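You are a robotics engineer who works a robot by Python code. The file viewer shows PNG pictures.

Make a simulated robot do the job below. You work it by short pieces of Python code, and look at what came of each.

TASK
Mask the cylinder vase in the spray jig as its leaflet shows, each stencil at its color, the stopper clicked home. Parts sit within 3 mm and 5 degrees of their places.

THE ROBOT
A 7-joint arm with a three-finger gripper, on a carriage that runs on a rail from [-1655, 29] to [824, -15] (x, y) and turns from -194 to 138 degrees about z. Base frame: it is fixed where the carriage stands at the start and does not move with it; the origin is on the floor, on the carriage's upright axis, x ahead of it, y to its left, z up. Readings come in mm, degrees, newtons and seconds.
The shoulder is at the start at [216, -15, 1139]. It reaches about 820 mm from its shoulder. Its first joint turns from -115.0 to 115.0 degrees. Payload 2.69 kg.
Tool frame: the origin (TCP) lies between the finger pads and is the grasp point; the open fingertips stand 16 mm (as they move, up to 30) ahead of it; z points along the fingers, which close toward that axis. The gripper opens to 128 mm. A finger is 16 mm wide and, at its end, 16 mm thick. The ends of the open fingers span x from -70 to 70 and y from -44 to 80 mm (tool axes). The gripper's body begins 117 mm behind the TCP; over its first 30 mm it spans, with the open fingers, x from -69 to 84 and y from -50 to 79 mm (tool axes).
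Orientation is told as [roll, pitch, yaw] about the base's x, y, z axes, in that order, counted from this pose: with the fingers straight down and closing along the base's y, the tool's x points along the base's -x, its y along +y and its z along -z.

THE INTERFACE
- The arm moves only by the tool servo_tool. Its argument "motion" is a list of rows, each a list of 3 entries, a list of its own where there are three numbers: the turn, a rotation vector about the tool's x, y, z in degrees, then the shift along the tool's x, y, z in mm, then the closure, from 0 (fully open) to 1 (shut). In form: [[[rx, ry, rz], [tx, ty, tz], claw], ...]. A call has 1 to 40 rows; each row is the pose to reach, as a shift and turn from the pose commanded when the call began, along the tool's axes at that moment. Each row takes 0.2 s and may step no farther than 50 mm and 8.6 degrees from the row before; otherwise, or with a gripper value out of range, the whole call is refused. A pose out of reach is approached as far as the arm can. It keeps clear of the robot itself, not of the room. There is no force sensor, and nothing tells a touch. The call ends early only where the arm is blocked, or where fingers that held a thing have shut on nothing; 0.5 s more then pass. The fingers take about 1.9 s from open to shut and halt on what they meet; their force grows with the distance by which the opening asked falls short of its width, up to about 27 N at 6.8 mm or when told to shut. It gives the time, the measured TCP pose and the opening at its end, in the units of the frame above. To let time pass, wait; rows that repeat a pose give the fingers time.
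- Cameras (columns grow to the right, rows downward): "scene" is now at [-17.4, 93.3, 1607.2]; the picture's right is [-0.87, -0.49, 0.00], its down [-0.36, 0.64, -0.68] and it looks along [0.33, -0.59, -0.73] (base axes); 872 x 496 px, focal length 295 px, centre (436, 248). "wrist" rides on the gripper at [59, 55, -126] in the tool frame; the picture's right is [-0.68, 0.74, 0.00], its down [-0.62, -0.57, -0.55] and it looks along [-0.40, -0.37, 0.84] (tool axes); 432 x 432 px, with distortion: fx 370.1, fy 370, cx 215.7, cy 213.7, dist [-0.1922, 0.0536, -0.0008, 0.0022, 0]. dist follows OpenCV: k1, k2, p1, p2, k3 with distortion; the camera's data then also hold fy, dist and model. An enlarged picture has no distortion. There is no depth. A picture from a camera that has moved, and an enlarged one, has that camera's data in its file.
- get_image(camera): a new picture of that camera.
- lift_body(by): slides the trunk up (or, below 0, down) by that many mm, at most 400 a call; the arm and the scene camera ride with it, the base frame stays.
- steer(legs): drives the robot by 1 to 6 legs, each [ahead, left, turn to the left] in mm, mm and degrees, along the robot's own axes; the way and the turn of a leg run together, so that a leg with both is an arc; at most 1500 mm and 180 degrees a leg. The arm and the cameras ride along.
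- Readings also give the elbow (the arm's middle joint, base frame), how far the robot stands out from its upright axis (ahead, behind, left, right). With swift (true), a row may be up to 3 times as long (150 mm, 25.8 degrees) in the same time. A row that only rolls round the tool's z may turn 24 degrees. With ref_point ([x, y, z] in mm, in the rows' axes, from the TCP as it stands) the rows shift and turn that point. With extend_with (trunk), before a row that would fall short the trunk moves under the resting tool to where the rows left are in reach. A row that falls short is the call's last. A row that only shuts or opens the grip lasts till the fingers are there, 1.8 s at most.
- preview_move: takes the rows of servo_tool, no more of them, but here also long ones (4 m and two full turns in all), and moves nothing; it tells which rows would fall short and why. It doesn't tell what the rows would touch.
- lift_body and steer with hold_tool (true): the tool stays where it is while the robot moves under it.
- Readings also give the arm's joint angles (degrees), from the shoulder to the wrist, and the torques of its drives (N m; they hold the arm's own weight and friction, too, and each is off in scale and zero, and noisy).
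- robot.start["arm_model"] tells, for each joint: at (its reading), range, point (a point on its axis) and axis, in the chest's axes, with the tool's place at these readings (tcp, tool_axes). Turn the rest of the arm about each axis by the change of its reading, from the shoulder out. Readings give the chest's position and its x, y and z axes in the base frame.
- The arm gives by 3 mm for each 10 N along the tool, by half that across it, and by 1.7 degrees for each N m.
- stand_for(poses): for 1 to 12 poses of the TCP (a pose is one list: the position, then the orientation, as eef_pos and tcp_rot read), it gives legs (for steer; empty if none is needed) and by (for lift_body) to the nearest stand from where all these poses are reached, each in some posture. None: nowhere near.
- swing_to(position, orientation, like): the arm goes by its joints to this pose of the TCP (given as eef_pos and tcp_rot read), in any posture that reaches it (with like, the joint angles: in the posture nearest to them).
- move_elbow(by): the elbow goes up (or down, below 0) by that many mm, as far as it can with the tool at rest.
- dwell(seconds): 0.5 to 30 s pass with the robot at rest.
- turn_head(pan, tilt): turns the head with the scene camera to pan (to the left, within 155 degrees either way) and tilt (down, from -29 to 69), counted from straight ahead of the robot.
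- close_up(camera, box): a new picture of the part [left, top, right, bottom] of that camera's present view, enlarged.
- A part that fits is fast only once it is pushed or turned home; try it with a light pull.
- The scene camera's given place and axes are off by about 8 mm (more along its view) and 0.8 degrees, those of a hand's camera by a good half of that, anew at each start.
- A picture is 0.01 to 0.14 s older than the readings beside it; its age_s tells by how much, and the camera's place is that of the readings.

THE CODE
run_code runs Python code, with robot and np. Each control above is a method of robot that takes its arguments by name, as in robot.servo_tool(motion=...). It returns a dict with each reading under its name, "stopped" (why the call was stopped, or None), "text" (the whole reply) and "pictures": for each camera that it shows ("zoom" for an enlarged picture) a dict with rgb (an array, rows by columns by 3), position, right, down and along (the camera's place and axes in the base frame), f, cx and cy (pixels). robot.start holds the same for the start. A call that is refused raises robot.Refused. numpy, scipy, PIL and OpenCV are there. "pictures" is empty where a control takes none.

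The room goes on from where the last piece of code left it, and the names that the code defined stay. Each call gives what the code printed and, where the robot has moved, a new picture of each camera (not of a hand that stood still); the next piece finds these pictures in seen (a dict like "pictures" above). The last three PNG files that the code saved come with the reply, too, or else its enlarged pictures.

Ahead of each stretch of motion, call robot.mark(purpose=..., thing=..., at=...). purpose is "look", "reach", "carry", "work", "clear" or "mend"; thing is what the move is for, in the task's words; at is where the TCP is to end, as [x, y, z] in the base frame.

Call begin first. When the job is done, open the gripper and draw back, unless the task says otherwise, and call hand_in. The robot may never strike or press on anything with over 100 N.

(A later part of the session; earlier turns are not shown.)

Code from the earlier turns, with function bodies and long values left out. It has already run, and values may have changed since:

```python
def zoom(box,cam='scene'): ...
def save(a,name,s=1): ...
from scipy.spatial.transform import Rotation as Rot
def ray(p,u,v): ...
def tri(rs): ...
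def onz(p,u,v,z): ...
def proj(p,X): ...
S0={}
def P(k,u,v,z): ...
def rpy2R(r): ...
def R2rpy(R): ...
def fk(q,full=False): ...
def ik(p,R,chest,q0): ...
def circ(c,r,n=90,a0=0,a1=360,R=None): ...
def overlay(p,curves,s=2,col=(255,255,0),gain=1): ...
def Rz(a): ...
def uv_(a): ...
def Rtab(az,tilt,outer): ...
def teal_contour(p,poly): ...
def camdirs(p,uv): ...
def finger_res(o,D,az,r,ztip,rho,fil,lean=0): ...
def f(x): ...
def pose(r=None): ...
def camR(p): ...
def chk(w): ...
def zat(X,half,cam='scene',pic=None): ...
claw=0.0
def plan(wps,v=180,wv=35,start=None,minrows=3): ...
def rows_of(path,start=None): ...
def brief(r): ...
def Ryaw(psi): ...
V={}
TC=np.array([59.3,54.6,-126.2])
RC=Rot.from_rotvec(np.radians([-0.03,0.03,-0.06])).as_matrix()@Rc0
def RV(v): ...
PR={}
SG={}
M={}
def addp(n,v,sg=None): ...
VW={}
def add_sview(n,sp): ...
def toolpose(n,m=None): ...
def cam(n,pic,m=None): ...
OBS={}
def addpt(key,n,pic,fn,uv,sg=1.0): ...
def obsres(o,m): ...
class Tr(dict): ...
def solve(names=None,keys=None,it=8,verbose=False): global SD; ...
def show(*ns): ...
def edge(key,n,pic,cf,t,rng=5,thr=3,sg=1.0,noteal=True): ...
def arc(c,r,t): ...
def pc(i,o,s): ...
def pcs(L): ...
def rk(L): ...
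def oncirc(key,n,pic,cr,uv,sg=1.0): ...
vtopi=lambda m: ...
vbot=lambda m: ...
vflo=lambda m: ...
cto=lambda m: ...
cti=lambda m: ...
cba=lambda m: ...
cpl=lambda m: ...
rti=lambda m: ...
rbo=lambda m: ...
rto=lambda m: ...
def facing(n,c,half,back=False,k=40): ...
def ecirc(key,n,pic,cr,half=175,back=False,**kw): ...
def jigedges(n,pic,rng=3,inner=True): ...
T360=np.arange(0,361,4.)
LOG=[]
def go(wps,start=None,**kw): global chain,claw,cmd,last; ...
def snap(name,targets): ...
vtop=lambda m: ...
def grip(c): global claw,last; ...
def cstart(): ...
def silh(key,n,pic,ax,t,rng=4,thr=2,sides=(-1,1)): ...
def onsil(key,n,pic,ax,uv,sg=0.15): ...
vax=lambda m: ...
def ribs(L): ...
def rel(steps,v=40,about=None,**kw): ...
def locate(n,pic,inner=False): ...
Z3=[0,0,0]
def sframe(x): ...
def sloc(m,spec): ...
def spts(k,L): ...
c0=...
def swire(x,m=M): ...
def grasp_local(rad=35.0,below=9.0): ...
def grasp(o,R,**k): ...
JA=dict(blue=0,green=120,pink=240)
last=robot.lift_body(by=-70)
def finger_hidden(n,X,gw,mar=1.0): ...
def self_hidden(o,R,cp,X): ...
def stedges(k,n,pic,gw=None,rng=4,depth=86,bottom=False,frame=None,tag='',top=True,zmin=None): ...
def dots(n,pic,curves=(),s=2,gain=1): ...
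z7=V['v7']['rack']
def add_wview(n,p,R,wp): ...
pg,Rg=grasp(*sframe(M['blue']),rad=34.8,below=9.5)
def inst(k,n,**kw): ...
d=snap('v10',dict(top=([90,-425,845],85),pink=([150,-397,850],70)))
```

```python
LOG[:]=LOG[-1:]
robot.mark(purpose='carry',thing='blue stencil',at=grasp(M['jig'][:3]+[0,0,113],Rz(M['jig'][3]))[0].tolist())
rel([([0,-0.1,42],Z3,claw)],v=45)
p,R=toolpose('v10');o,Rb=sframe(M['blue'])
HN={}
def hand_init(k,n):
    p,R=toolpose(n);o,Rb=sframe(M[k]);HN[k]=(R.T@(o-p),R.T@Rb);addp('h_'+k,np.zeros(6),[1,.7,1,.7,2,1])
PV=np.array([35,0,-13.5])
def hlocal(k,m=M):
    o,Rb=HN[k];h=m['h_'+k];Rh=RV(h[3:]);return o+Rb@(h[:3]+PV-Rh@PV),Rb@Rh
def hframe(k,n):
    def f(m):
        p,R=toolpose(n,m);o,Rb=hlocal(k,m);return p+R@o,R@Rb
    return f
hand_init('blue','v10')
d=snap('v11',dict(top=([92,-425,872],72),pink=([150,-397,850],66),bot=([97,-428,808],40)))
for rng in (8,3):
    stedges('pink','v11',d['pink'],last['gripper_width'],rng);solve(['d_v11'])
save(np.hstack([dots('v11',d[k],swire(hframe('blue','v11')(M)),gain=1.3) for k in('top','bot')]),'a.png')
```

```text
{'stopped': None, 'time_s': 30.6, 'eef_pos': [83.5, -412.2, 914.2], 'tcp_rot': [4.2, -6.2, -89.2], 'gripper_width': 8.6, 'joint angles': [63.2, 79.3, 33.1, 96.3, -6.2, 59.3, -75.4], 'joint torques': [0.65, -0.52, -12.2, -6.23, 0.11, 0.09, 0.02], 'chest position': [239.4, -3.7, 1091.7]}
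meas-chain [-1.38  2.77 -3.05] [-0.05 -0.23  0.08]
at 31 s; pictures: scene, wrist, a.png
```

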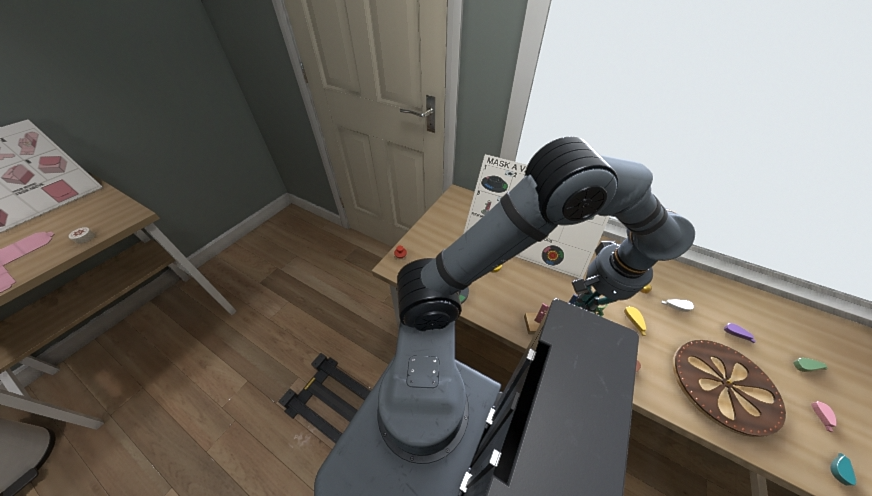

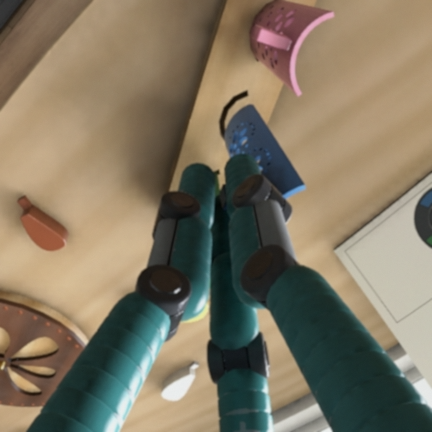

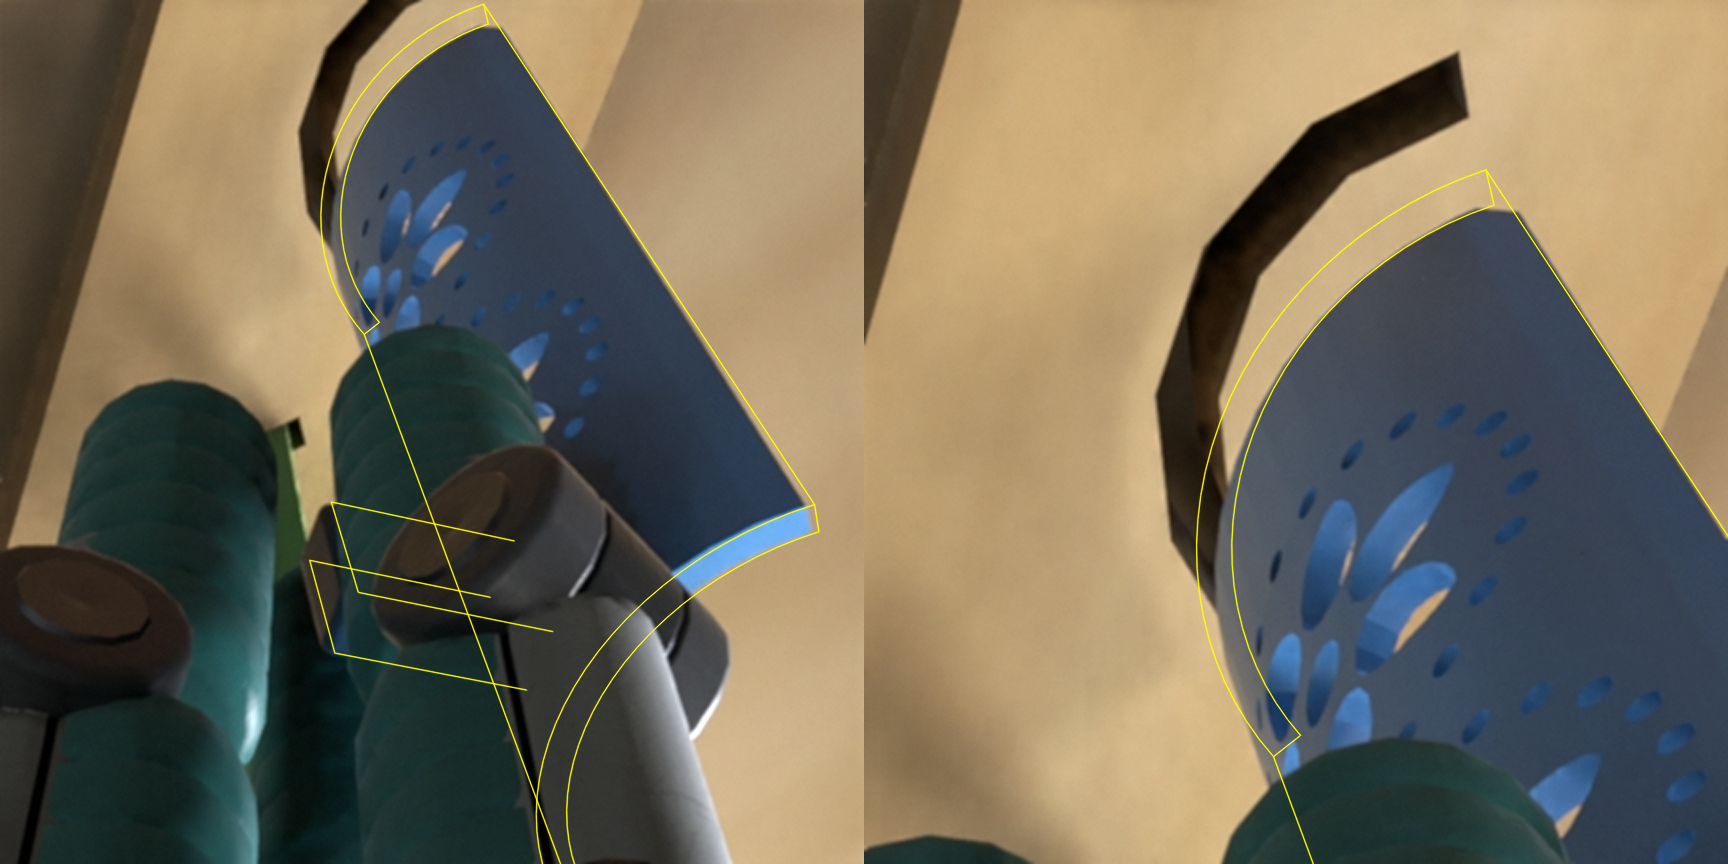

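```python
M['sten'][3]=PR['sten'][3]=104;SG['sten'][3]=3
def hpts(k,n,L):
    def f(m):
        o,R=hframe(k,n)(m);return np.array([o+R@sloc(m,l) for l in L])
    return f
addpt('blueh_v11','v11',d['top'],hpts('blue','v11',[('o',-1),('i',-1),('t',1,-1,1),('t',1,1,1),('t',1,1,0)]),np.array([(807,507),(812,532),(325,503),(302,563),(328,654)])/2,1)
solve(['h_blue'])
for rng in (6,3):
    stedges('blue','v11',d['top'],8.6,rng,depth=98,bottom=True,frame=hframe('blue','v11'),tag='h');solve(['h_blue','sten'])
show('h_blue','sten')
save(np.hstack([dots('v11',d[k],swire(hframe('blue','v11')(M)),gain=1.3) for k in('top','bot')]),'a.png')
def tool_for(k,o,R):
    ol,Rl=hlocal(k);Rt=R@Rl.T;return o-Rt@ol,Rt
def at_jig(k,out,zb,lean=0):
    a=M['jig'][3]+JA[k];R=Rz(a)@RV([0,lean,0]);L=M['sten'][3]
    b=np.r_[M['jig'][:2],zb]+out*uv_(a)
    return tool_for(k,b+R[:,2]*L,R)
o,Rb=hframe('blue','v11')(M)
wps=[tool_for('blue',np.array([118,-452,985.]),Rz(114))+(claw,),tool_for('blue',np.array([260,-425,1046.]),Rz(78))+(claw,),tool_for('blue',np.array([425,-375,1052.]),Rz(35))+(claw,),at_jig('blue',12,932)+(claw,110),at_jig('blue',9,860)+(claw,120),at_jig('blue',4,803)+(claw,70)]
path=plan(wps,start=cstart(),v=170);print(len(path));print(robot.preview_move(motion=rows_of(path,cstart()))['text'])
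```

```text
h_blue [ 1.07 -0.27  1.11  0.1   0.83  0.16] +- [0.14 0.15 0.3  0.27 0.31 0.3 ]
sten [ 22.38  24.69  56.36 105.46] +- [0.02 0.01 0.05 1.86]
24
every row is in reach
at 31 s; pictures: scene, wrist, a.png
```

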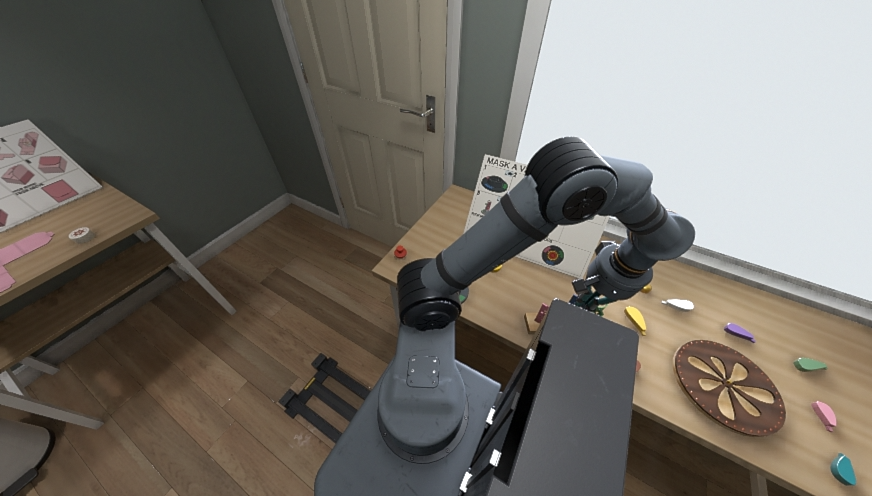

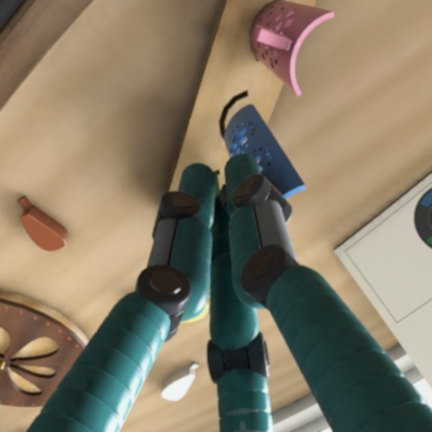

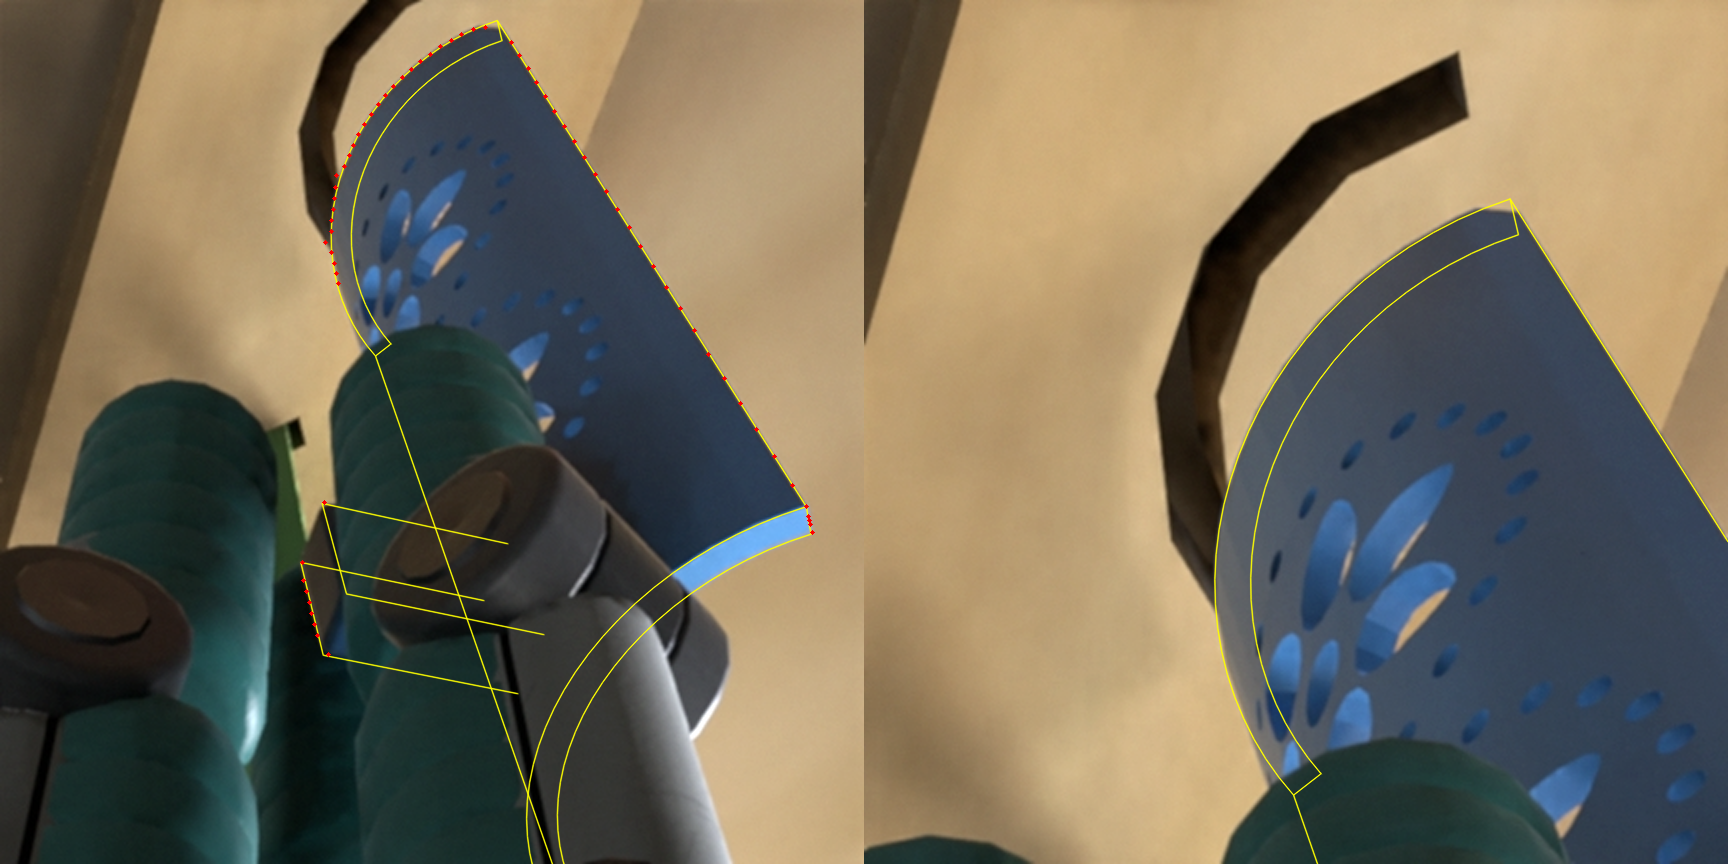

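```python
wps[3]=at_jig('blue',16,936)+(claw,110);wps[4]=at_jig('blue',11,860)+(claw,120);wps[5]=at_jig('blue',5,802)+(claw,70)
go(wps,start=cstart(),v=170)
def look_jig(k,n,gw=8.6):
    a=M['jig'][3]+JA[k];J_=M['jig'][:3]
    d=snap(n,dict(jig=(J_+[0,0,8],100),bot=(J_+16*uv_(a)+[0,0,24],42)))
    o,R=hframe(k,n)(M);d['top']=zat(o+R@[24,-2,-40],75,'wrist',cam(n,d['w']))
    sp=robot.get_image(camera='scene')['pictures']['scene'];add_sview('s'+n,sp);d['sp']=sp
    d['s']=zat(J_+[0,0,62],33,pic=cam('s'+n,sp))
    locate(n,d['jig']);return d
d=look_jig('blue','v12');show('d_v12')
cs=swire(hframe('blue','v12')(M))
save(np.hstack([dots('v12',d[k],cs,gain=1.3) for k in('jig','bot')]),'a.png');save(dots('sv12',d['s'],cs+[arc(*cti(M),T360)]),'b.png')
```

```text
{'stopped': None, 'time_s': 35.9, 'eef_pos': [473.0, -350.0, 908.9], 'tcp_rot': [4.0, -6.0, -179.4], 'gripper_width': 8.6, 'joint angles': [5.9, 75.5, 22.1, 118.9, -22.0, 42.3, 95.7], 'joint torques': [0.47, 0.25, -10.19, -5.2, -0.16, -0.32, 0.0], 'chest position': [239.5, -3.7, 1091.7]}
meas-chain [-2.12  2.86 -1.38] [-0.07 -0.25  0.07]
d_v12 [ 0.49 -0.77 -0.43 -0.   -0.02 -0.08] +- [0.21 0.2  0.32 0.08 0.08 0.06]
at 36 s; pictures: scene, wrist, a.png, b.png
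```

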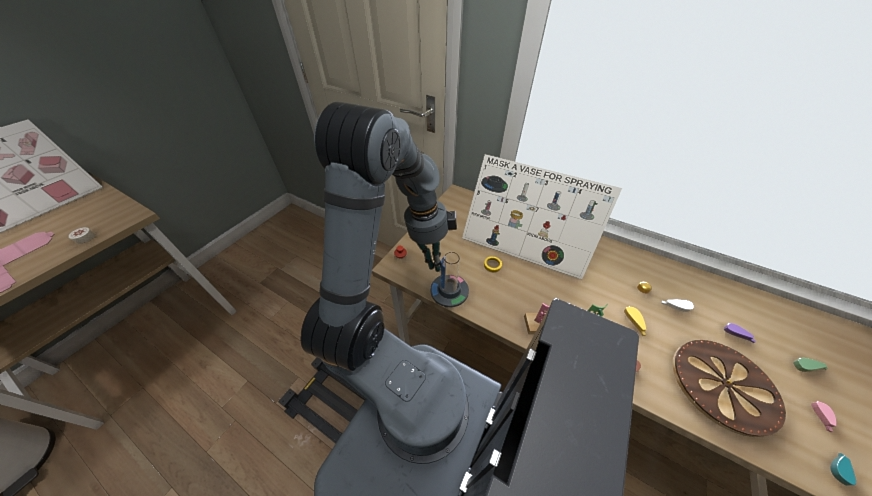

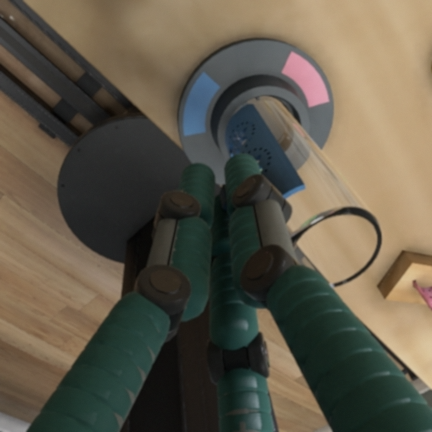

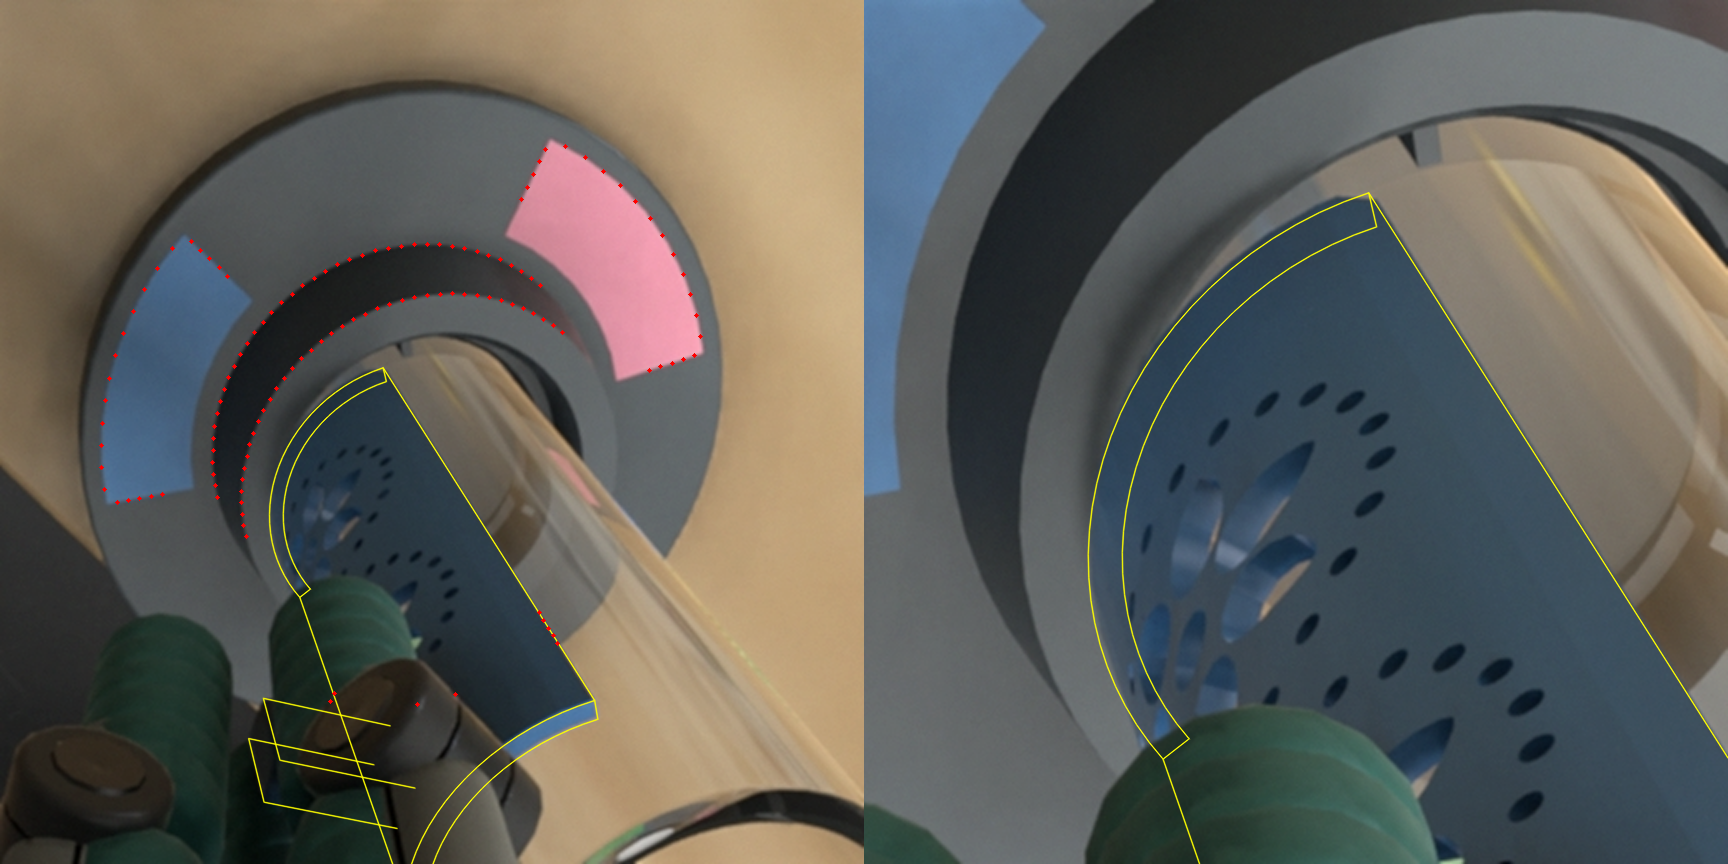

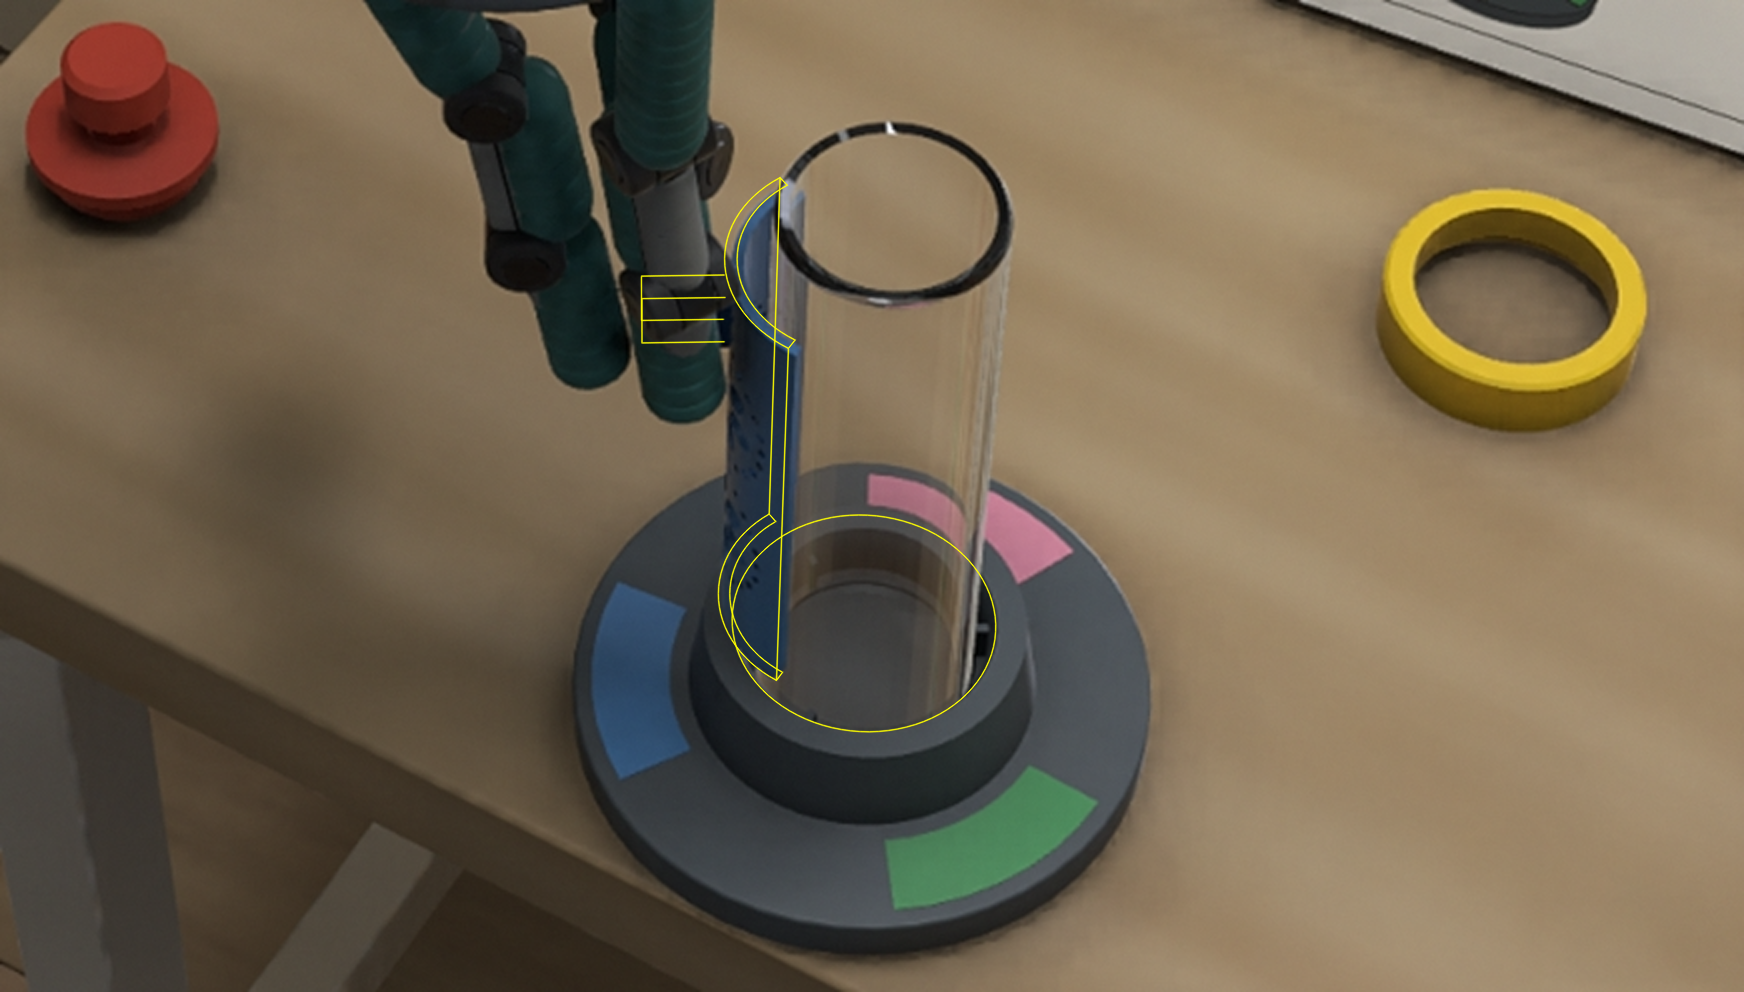

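```python
def prune(n,lim=0.7):
    for k in [k for k in OBS if k.endswith('_'+n) and OBS[k].get('nrm') is not None]:
        if np.median(abs(obsres(OBS[k],M)))*OBS[k]['sg']>lim: OBS.pop(k)
def locate(n,pic,inner=False):
    jigedges(n,pic,7,inner=inner);solve(['d_'+n]);jigedges(n,pic,2.5,inner=inner);solve(['d_'+n]);prune(n);solve(['d_'+n]);return toolpose(n)
locate('v12',d['jig']);locate('sv12',d['s'])
ecirc('rti_sv12','sv12',d['s'],rti,rng=3)
lo_=lambda m:(m['jig'][:3]+[0,0,m['ledge'][2]],m['ledge'][0]);li_=lambda m:(m['jig'][:3]+[0,0,m['ledge'][2]],m['ledge'][1]);lf_=lambda m:(m['jig'][:3]+[0,0,m['ledge'][4]],m['ledge'][3])
hb=V['v1']['hub']
oncirc('lo','v1',hb,lo_,(np.array([(891,515),(1190,780),(1442,590),(960,680)])-[864,0])/2)
oncirc('li','v1',hb,li_,(np.array([(918,520),(1195,760),(985,680),(1350,712)])-[864,0])/2)
oncirc('lf','v1',hb,lf_,(np.array([(941,480),(1200,708),(1420,540)])-[864,0])/2)
addp('vj',[433.7,-375.6,433.7,-375.6],[.5,.5,3,3])
vjx=lambda m:(np.r_[m['vj'][:2],772],np.r_[m['vj'][2:],920],m['vase'][0])
for rng in (3,2):
    stedges('blue','sv12',d['s'],None,rng,depth=98,bottom=True,frame=hframe('blue','v12'),tag='h',top=False)
    OBS.pop('blueh.side-1_sv12',None);OBS.pop('blueh.bi_sv12',None)
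    def sax(m):
        o,R=hframe('blue','v12')(m);return o-R[:,2]*100,o,m['sten'][1]
    silh('bluesil','sv12',d['s'],sax,np.linspace(0.05,.55,12),rng,sides=(1,))
    stedges('blue','v12',d['top'],8.6,rng,depth=98,bottom=True,frame=hframe('blue','v12'),tag='h')
    silh('vj','sv12',d['s'],vjx,np.linspace(.25,.95,20),rng,sides=(-1,));silh('vj','v12',d['top'],vjx,np.linspace(.15,.9,20),rng+2,sides=(-1,))
    solve()
addpt('blueh_sv12','sv12',d['s'],hpts('blue','v12',[('o',1),('i',1)]),np.array([(796,355),(802,347)])/2,1)
solve();show('h_blue','sten','ledge','jig','vj','wm','d_v12','rib','col')
def report(k,n):
    o,R=hframe(k,n)(M);a=M['jig'][3]+JA[k];Q=Rz(a).T;L=M['sten'][3];c=M['jig'][:3]
    b=Q@(o+R@[20,0,-L]-c)-[20,0,0];t=Q@(o+R@[20,0,0]-c)-[20,0,0]
    print(k,'foot (out,side,up)',b,'top',t,'rot',Rot.from_matrix(Q@R).as_rotvec(degrees=True));return b,t
report('blue','v12')
cs=swire(hframe('blue','v12')(M))
save(dots('sv12',d['s'],cs,3)[100:1300,800:1800],'b.png');save(dots('v12',d['top'],cs),'a.png')
```

```text
h_blue [ 0.82 -0.17  0.42 -0.08  0.71  0.13] +- [0.17 0.18 0.66 0.1  0.1  0.21]
sten [ 22.44  24.75  56.18 105.11] +- [0.06 0.05 0.14 0.49]
ledge [24.95 22.91  8.23 22.16 -0.14] +- [0.16 0.18 0.35 0.16 0.46]
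jig [ 433.77 -375.6   772.12   30.31] +- [0.2  0.21 0.7  0.05]
vj [ 433.74 -375.43  433.1  -375.26] +- [0.36 0.26 0.4  0.43]
wm [ 2.16 -0.71  1.18 -0.09  0.45  0.26] +- [0.21 0.18 0.68 0.05 0.05 0.04]
d_v12 [ 0.15 -0.58 -0.73 -0.03 -0.06  0.02] +- [0.28 0.29 0.33 0.07 0.08 0.07]
rib [22.8  25.44 16.42  1.  ] +- [ 0.1   0.11  0.17 50.  ]
col [33.04 26.89 19.65 36.05 60.  ] +- [ 0.05  0.06  0.11  0.04 50.  ]
blue foot (out,side,up) [ 4.82  0.65 28.98] top [  4.63   1.11 134.1 ] rot [-0.25 -0.1   0.25]
at 36 s; pictures: b.png, a.png
```

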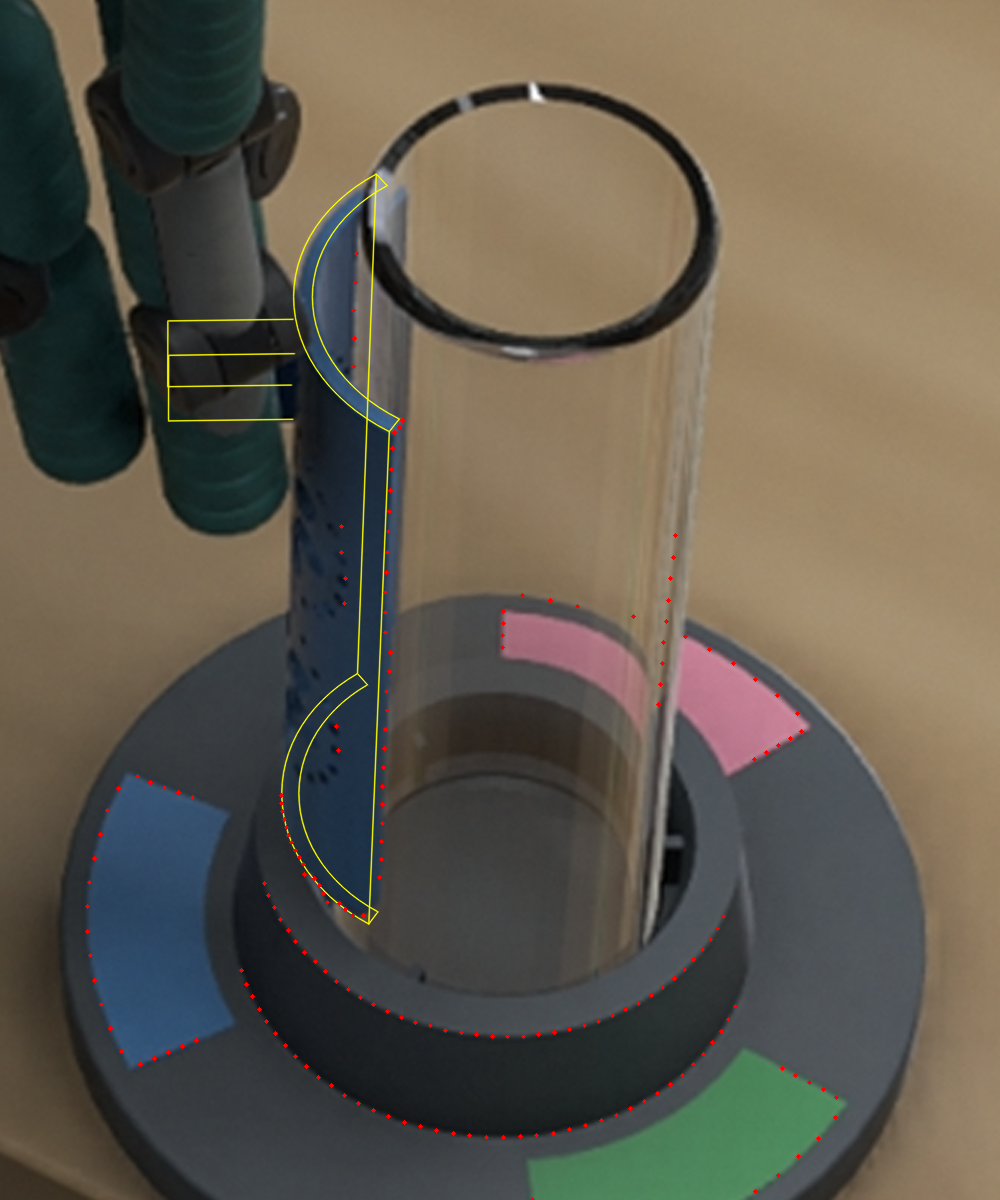

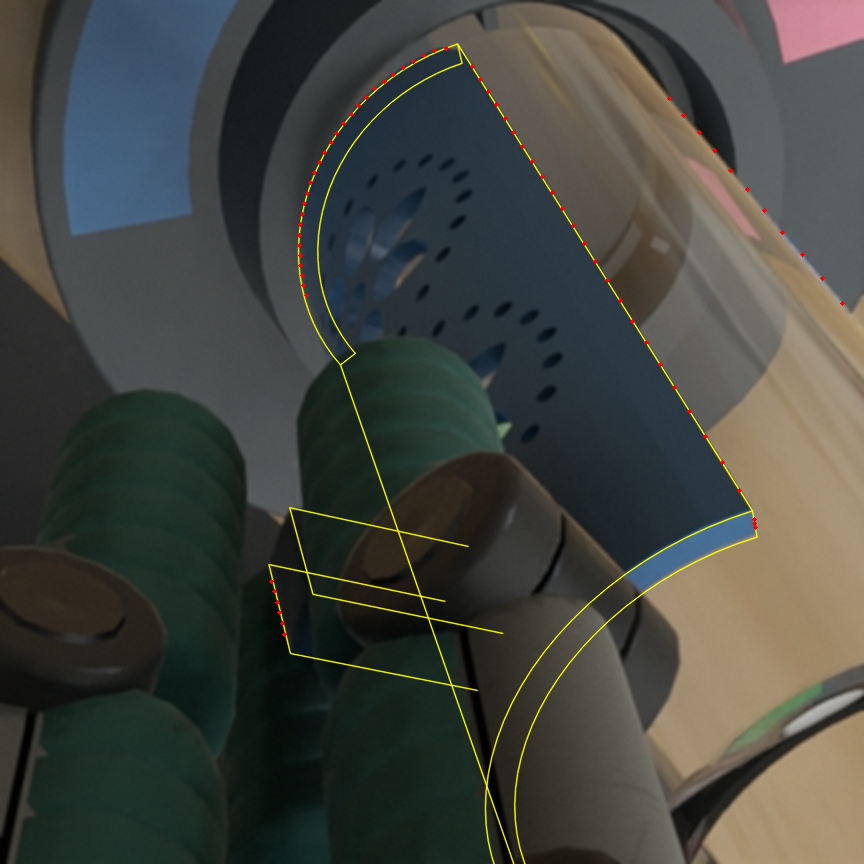

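```python
for k in [k for k in OBS if k.startswith('bluesil') or k.startswith('vj') and k.endswith('sv12') or k=='blueh.side1_sv12']: OBS.pop(k)
silh('bluesil','sv12',d['s'],sax,np.linspace(0.05,.55,12),2,sides=(-1,))
solve();b,t=report('blue','v12')
def steer_to(k,n,targets,v=25):
    """targets: (out,side,up,lean) of the foot in the jig's frame"""
    o,R=hframe(k,n)(M);a=M['jig'][3]+JA[k];L=M['sten'][3];f0=o+R@[20,0,-L];st=[]
    for out,side,up,lean in targets:
        f1=M['jig'][:3]+Rz(a)@[20+out,side,up]
        st.append((f1-f0,Rot.from_matrix(Rz(a)@RV([0,lean,0])@R.T).as_rotvec(degrees=True),claw))
    return rel(st,v=v,about=f0)
steer_to('blue','v12',[(1.2,0.1,24,0),(0.8,0,18.3,0)])
d=look_jig('blue','v13');report('blue','v13');locate('sv13',d['s'])
cs=swire(hframe('blue','v13')(M))
save(dots('sv13',d['s'],cs,3)[100:1300,800:1800],'b.png');save(np.hstack([dots('v13',d['top'],cs,gain=1.3),dots('v13',d['bot'],gain=1.5)]),'a.png')
```

```text
blue foot (out,side,up) [ 4.69  0.74 28.6 ] top [  4.49   1.11 134.01] rot [-0.2  -0.11  0.31]
{'stopped': None, 'time_s': 37.3, 'eef_pos': [471.6, -353.5, 897.3], 'tcp_rot': [3.5, -6.4, -179.8], 'gripper_width': 8.6, 'joint angles': [6.1, 75.5, 24.2, 118.5, -22.3, 40.9, 97.0], 'joint torques': [0.02, 0.11, -10.3, -5.18, -0.16, -0.29, 0.08], 'chest position': [239.4, -3.8, 1091.7]}
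meas-chain [-0.93  2.29 -2.65] [ 0.31 -0.04 -0.08]
blue foot (out,side,up) [ 1.48  0.5  18.08] top [  1.53  -0.26 123.49] rot [ 0.41  0.03 -0.14]
at 37 s; pictures: scene, wrist, b.png, a.png
```

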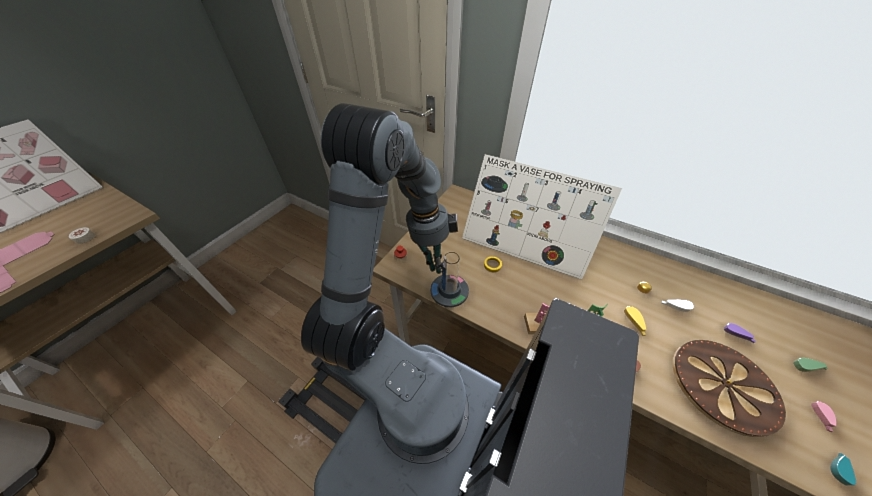

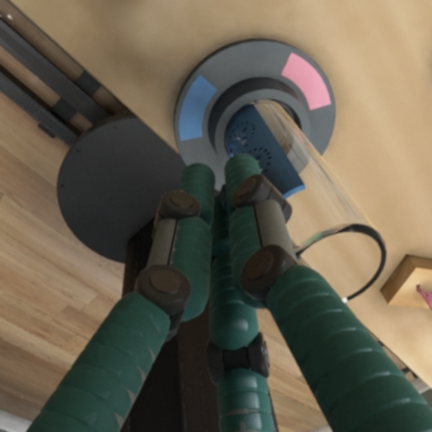

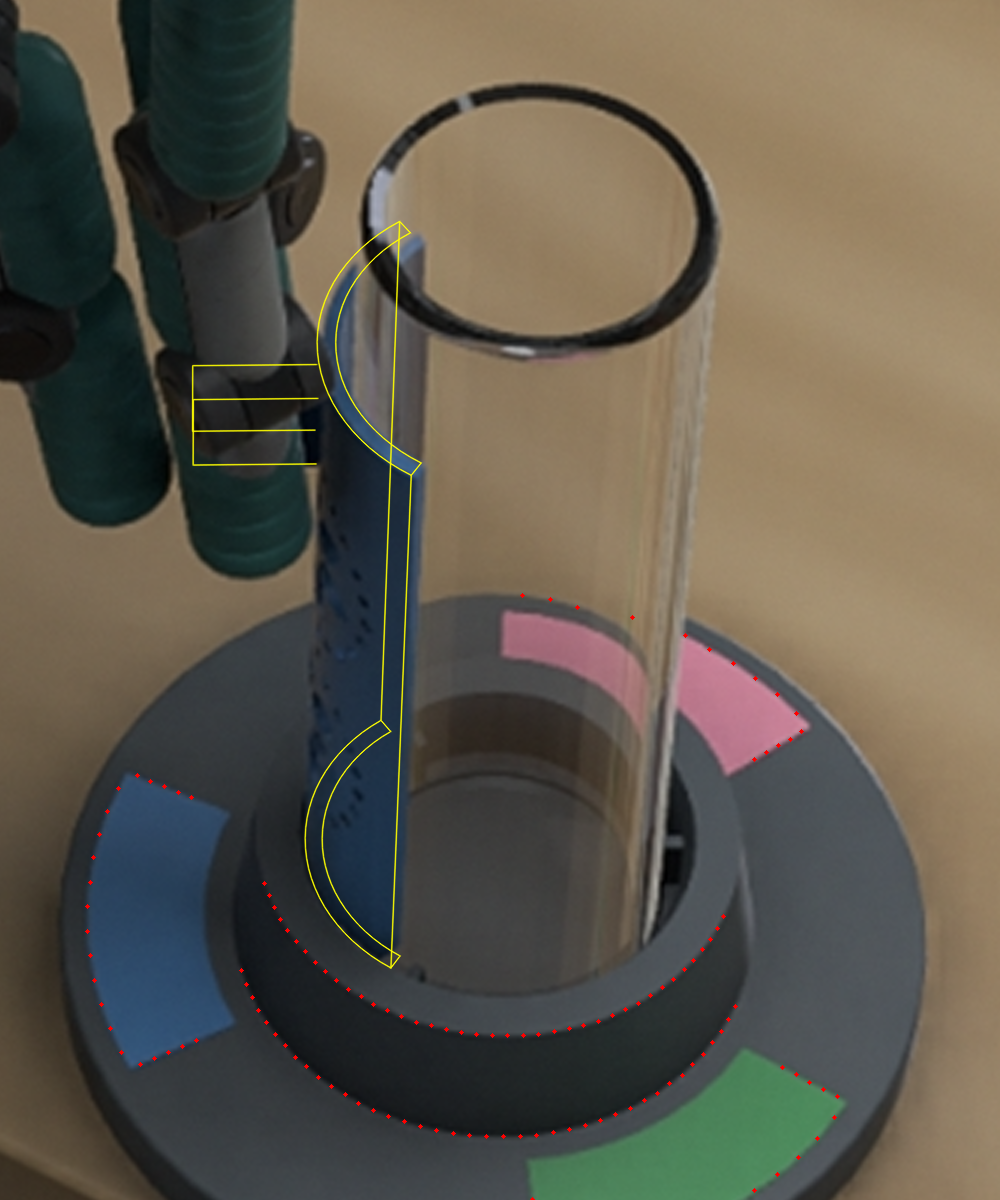

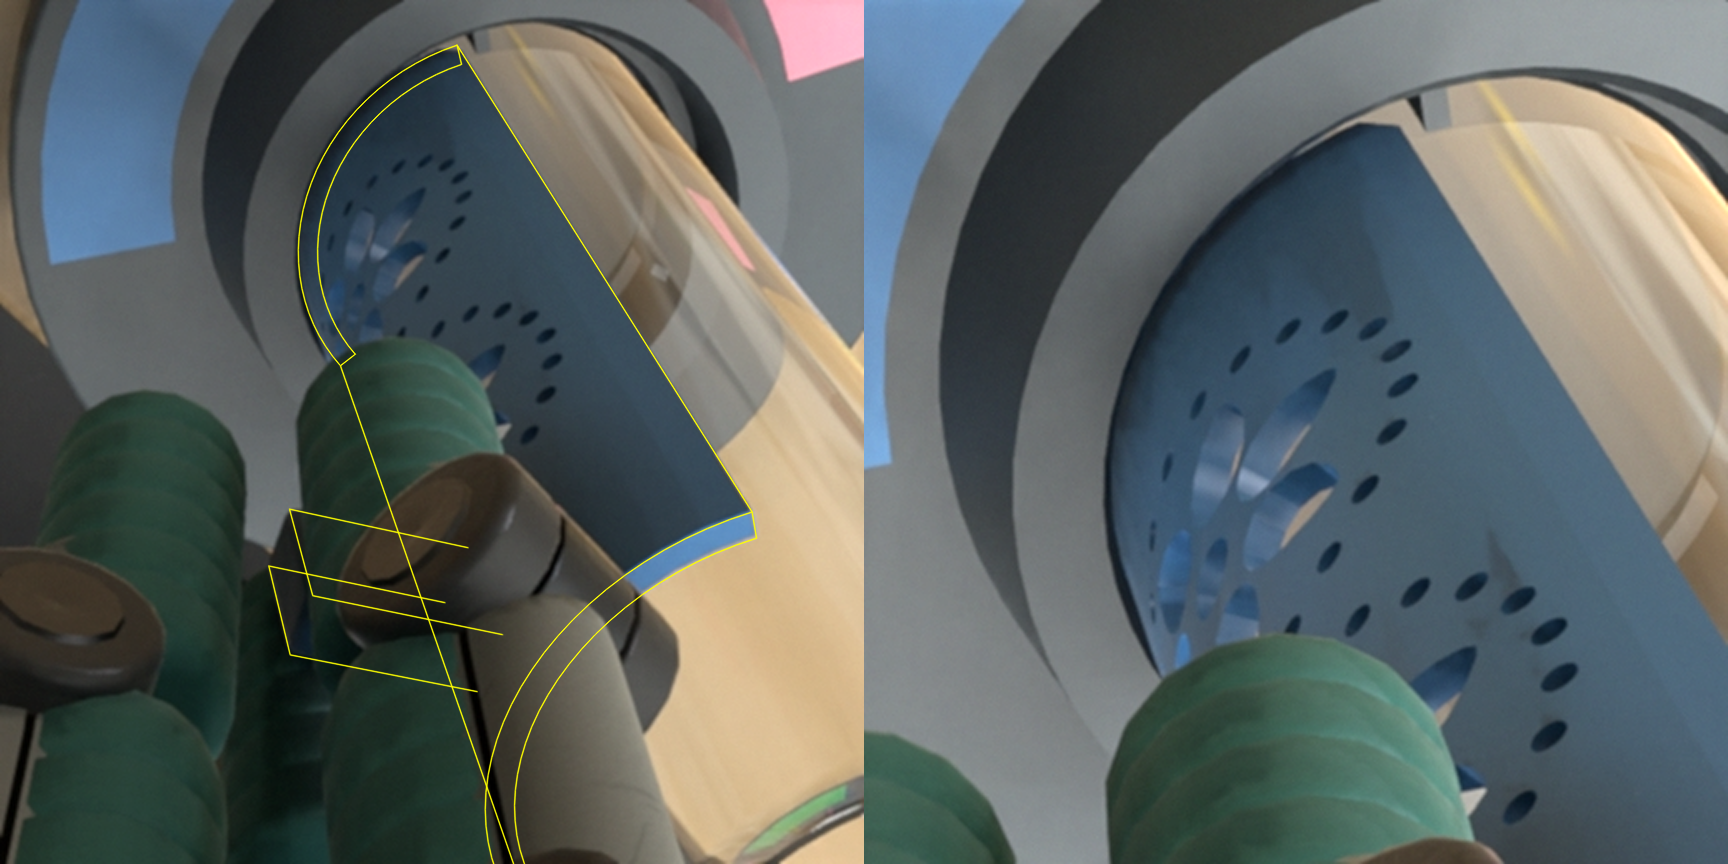

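```python
steer_to('blue','v13',[(0.3,0.1,16.8,0),(0.1,0.1,8.0,-0.15)],v=14)
d=look_jig('blue','v14');report('blue','v14');locate('sv14',d['s']);show('d_v14','d_sv14','d_sv13')
cs=swire(hframe('blue','v14')(M))
save(dots('sv14',d['s'],cs,3)[100:1300,800:1800],'b.png');save(np.hstack([dots('v14',d['top'],cs,gain=1.3),dots('v14',d['bot'],gain=1.5)]),'a.png')
```

```text
{'stopped': None, 'time_s': 39.0, 'eef_pos': [470.3, -354.1, 887.5], 'tcp_rot': [4.0, -6.0, -179.7], 'gripper_width': 8.6, 'joint angles': [5.6, 76.6, 25.6, 119.3, -21.8, 37.8, 97.9], 'joint torques': [0.34, -0.21, -10.7, -5.1, -0.26, -0.17, -0.01], 'chest position': [239.5, -3.8, 1091.7]}
meas-chain [-0.5   2.21 -2.45] [ 0.08 -0.08 -0.06]
blue foot (out,side,up) [-0.47  0.03  8.18] top [ -0.5    0.3  113.59] rot [-0.15 -0.02 -0.12]
d_v14 [-0.29  0.04 -0.04 -0.01  0.02 -0.03] +- None
d_sv14 [ 0.01  0.04 -0.05  0.01 -0.01  0.  ] +- [0.55 0.54 0.56 0.04 0.05 0.06]
d_sv13 [ 0.01  0.1  -0.01  0.01 -0.01  0.01] +- None
at 39 s; pictures: scene, wrist, b.png, a.png
```

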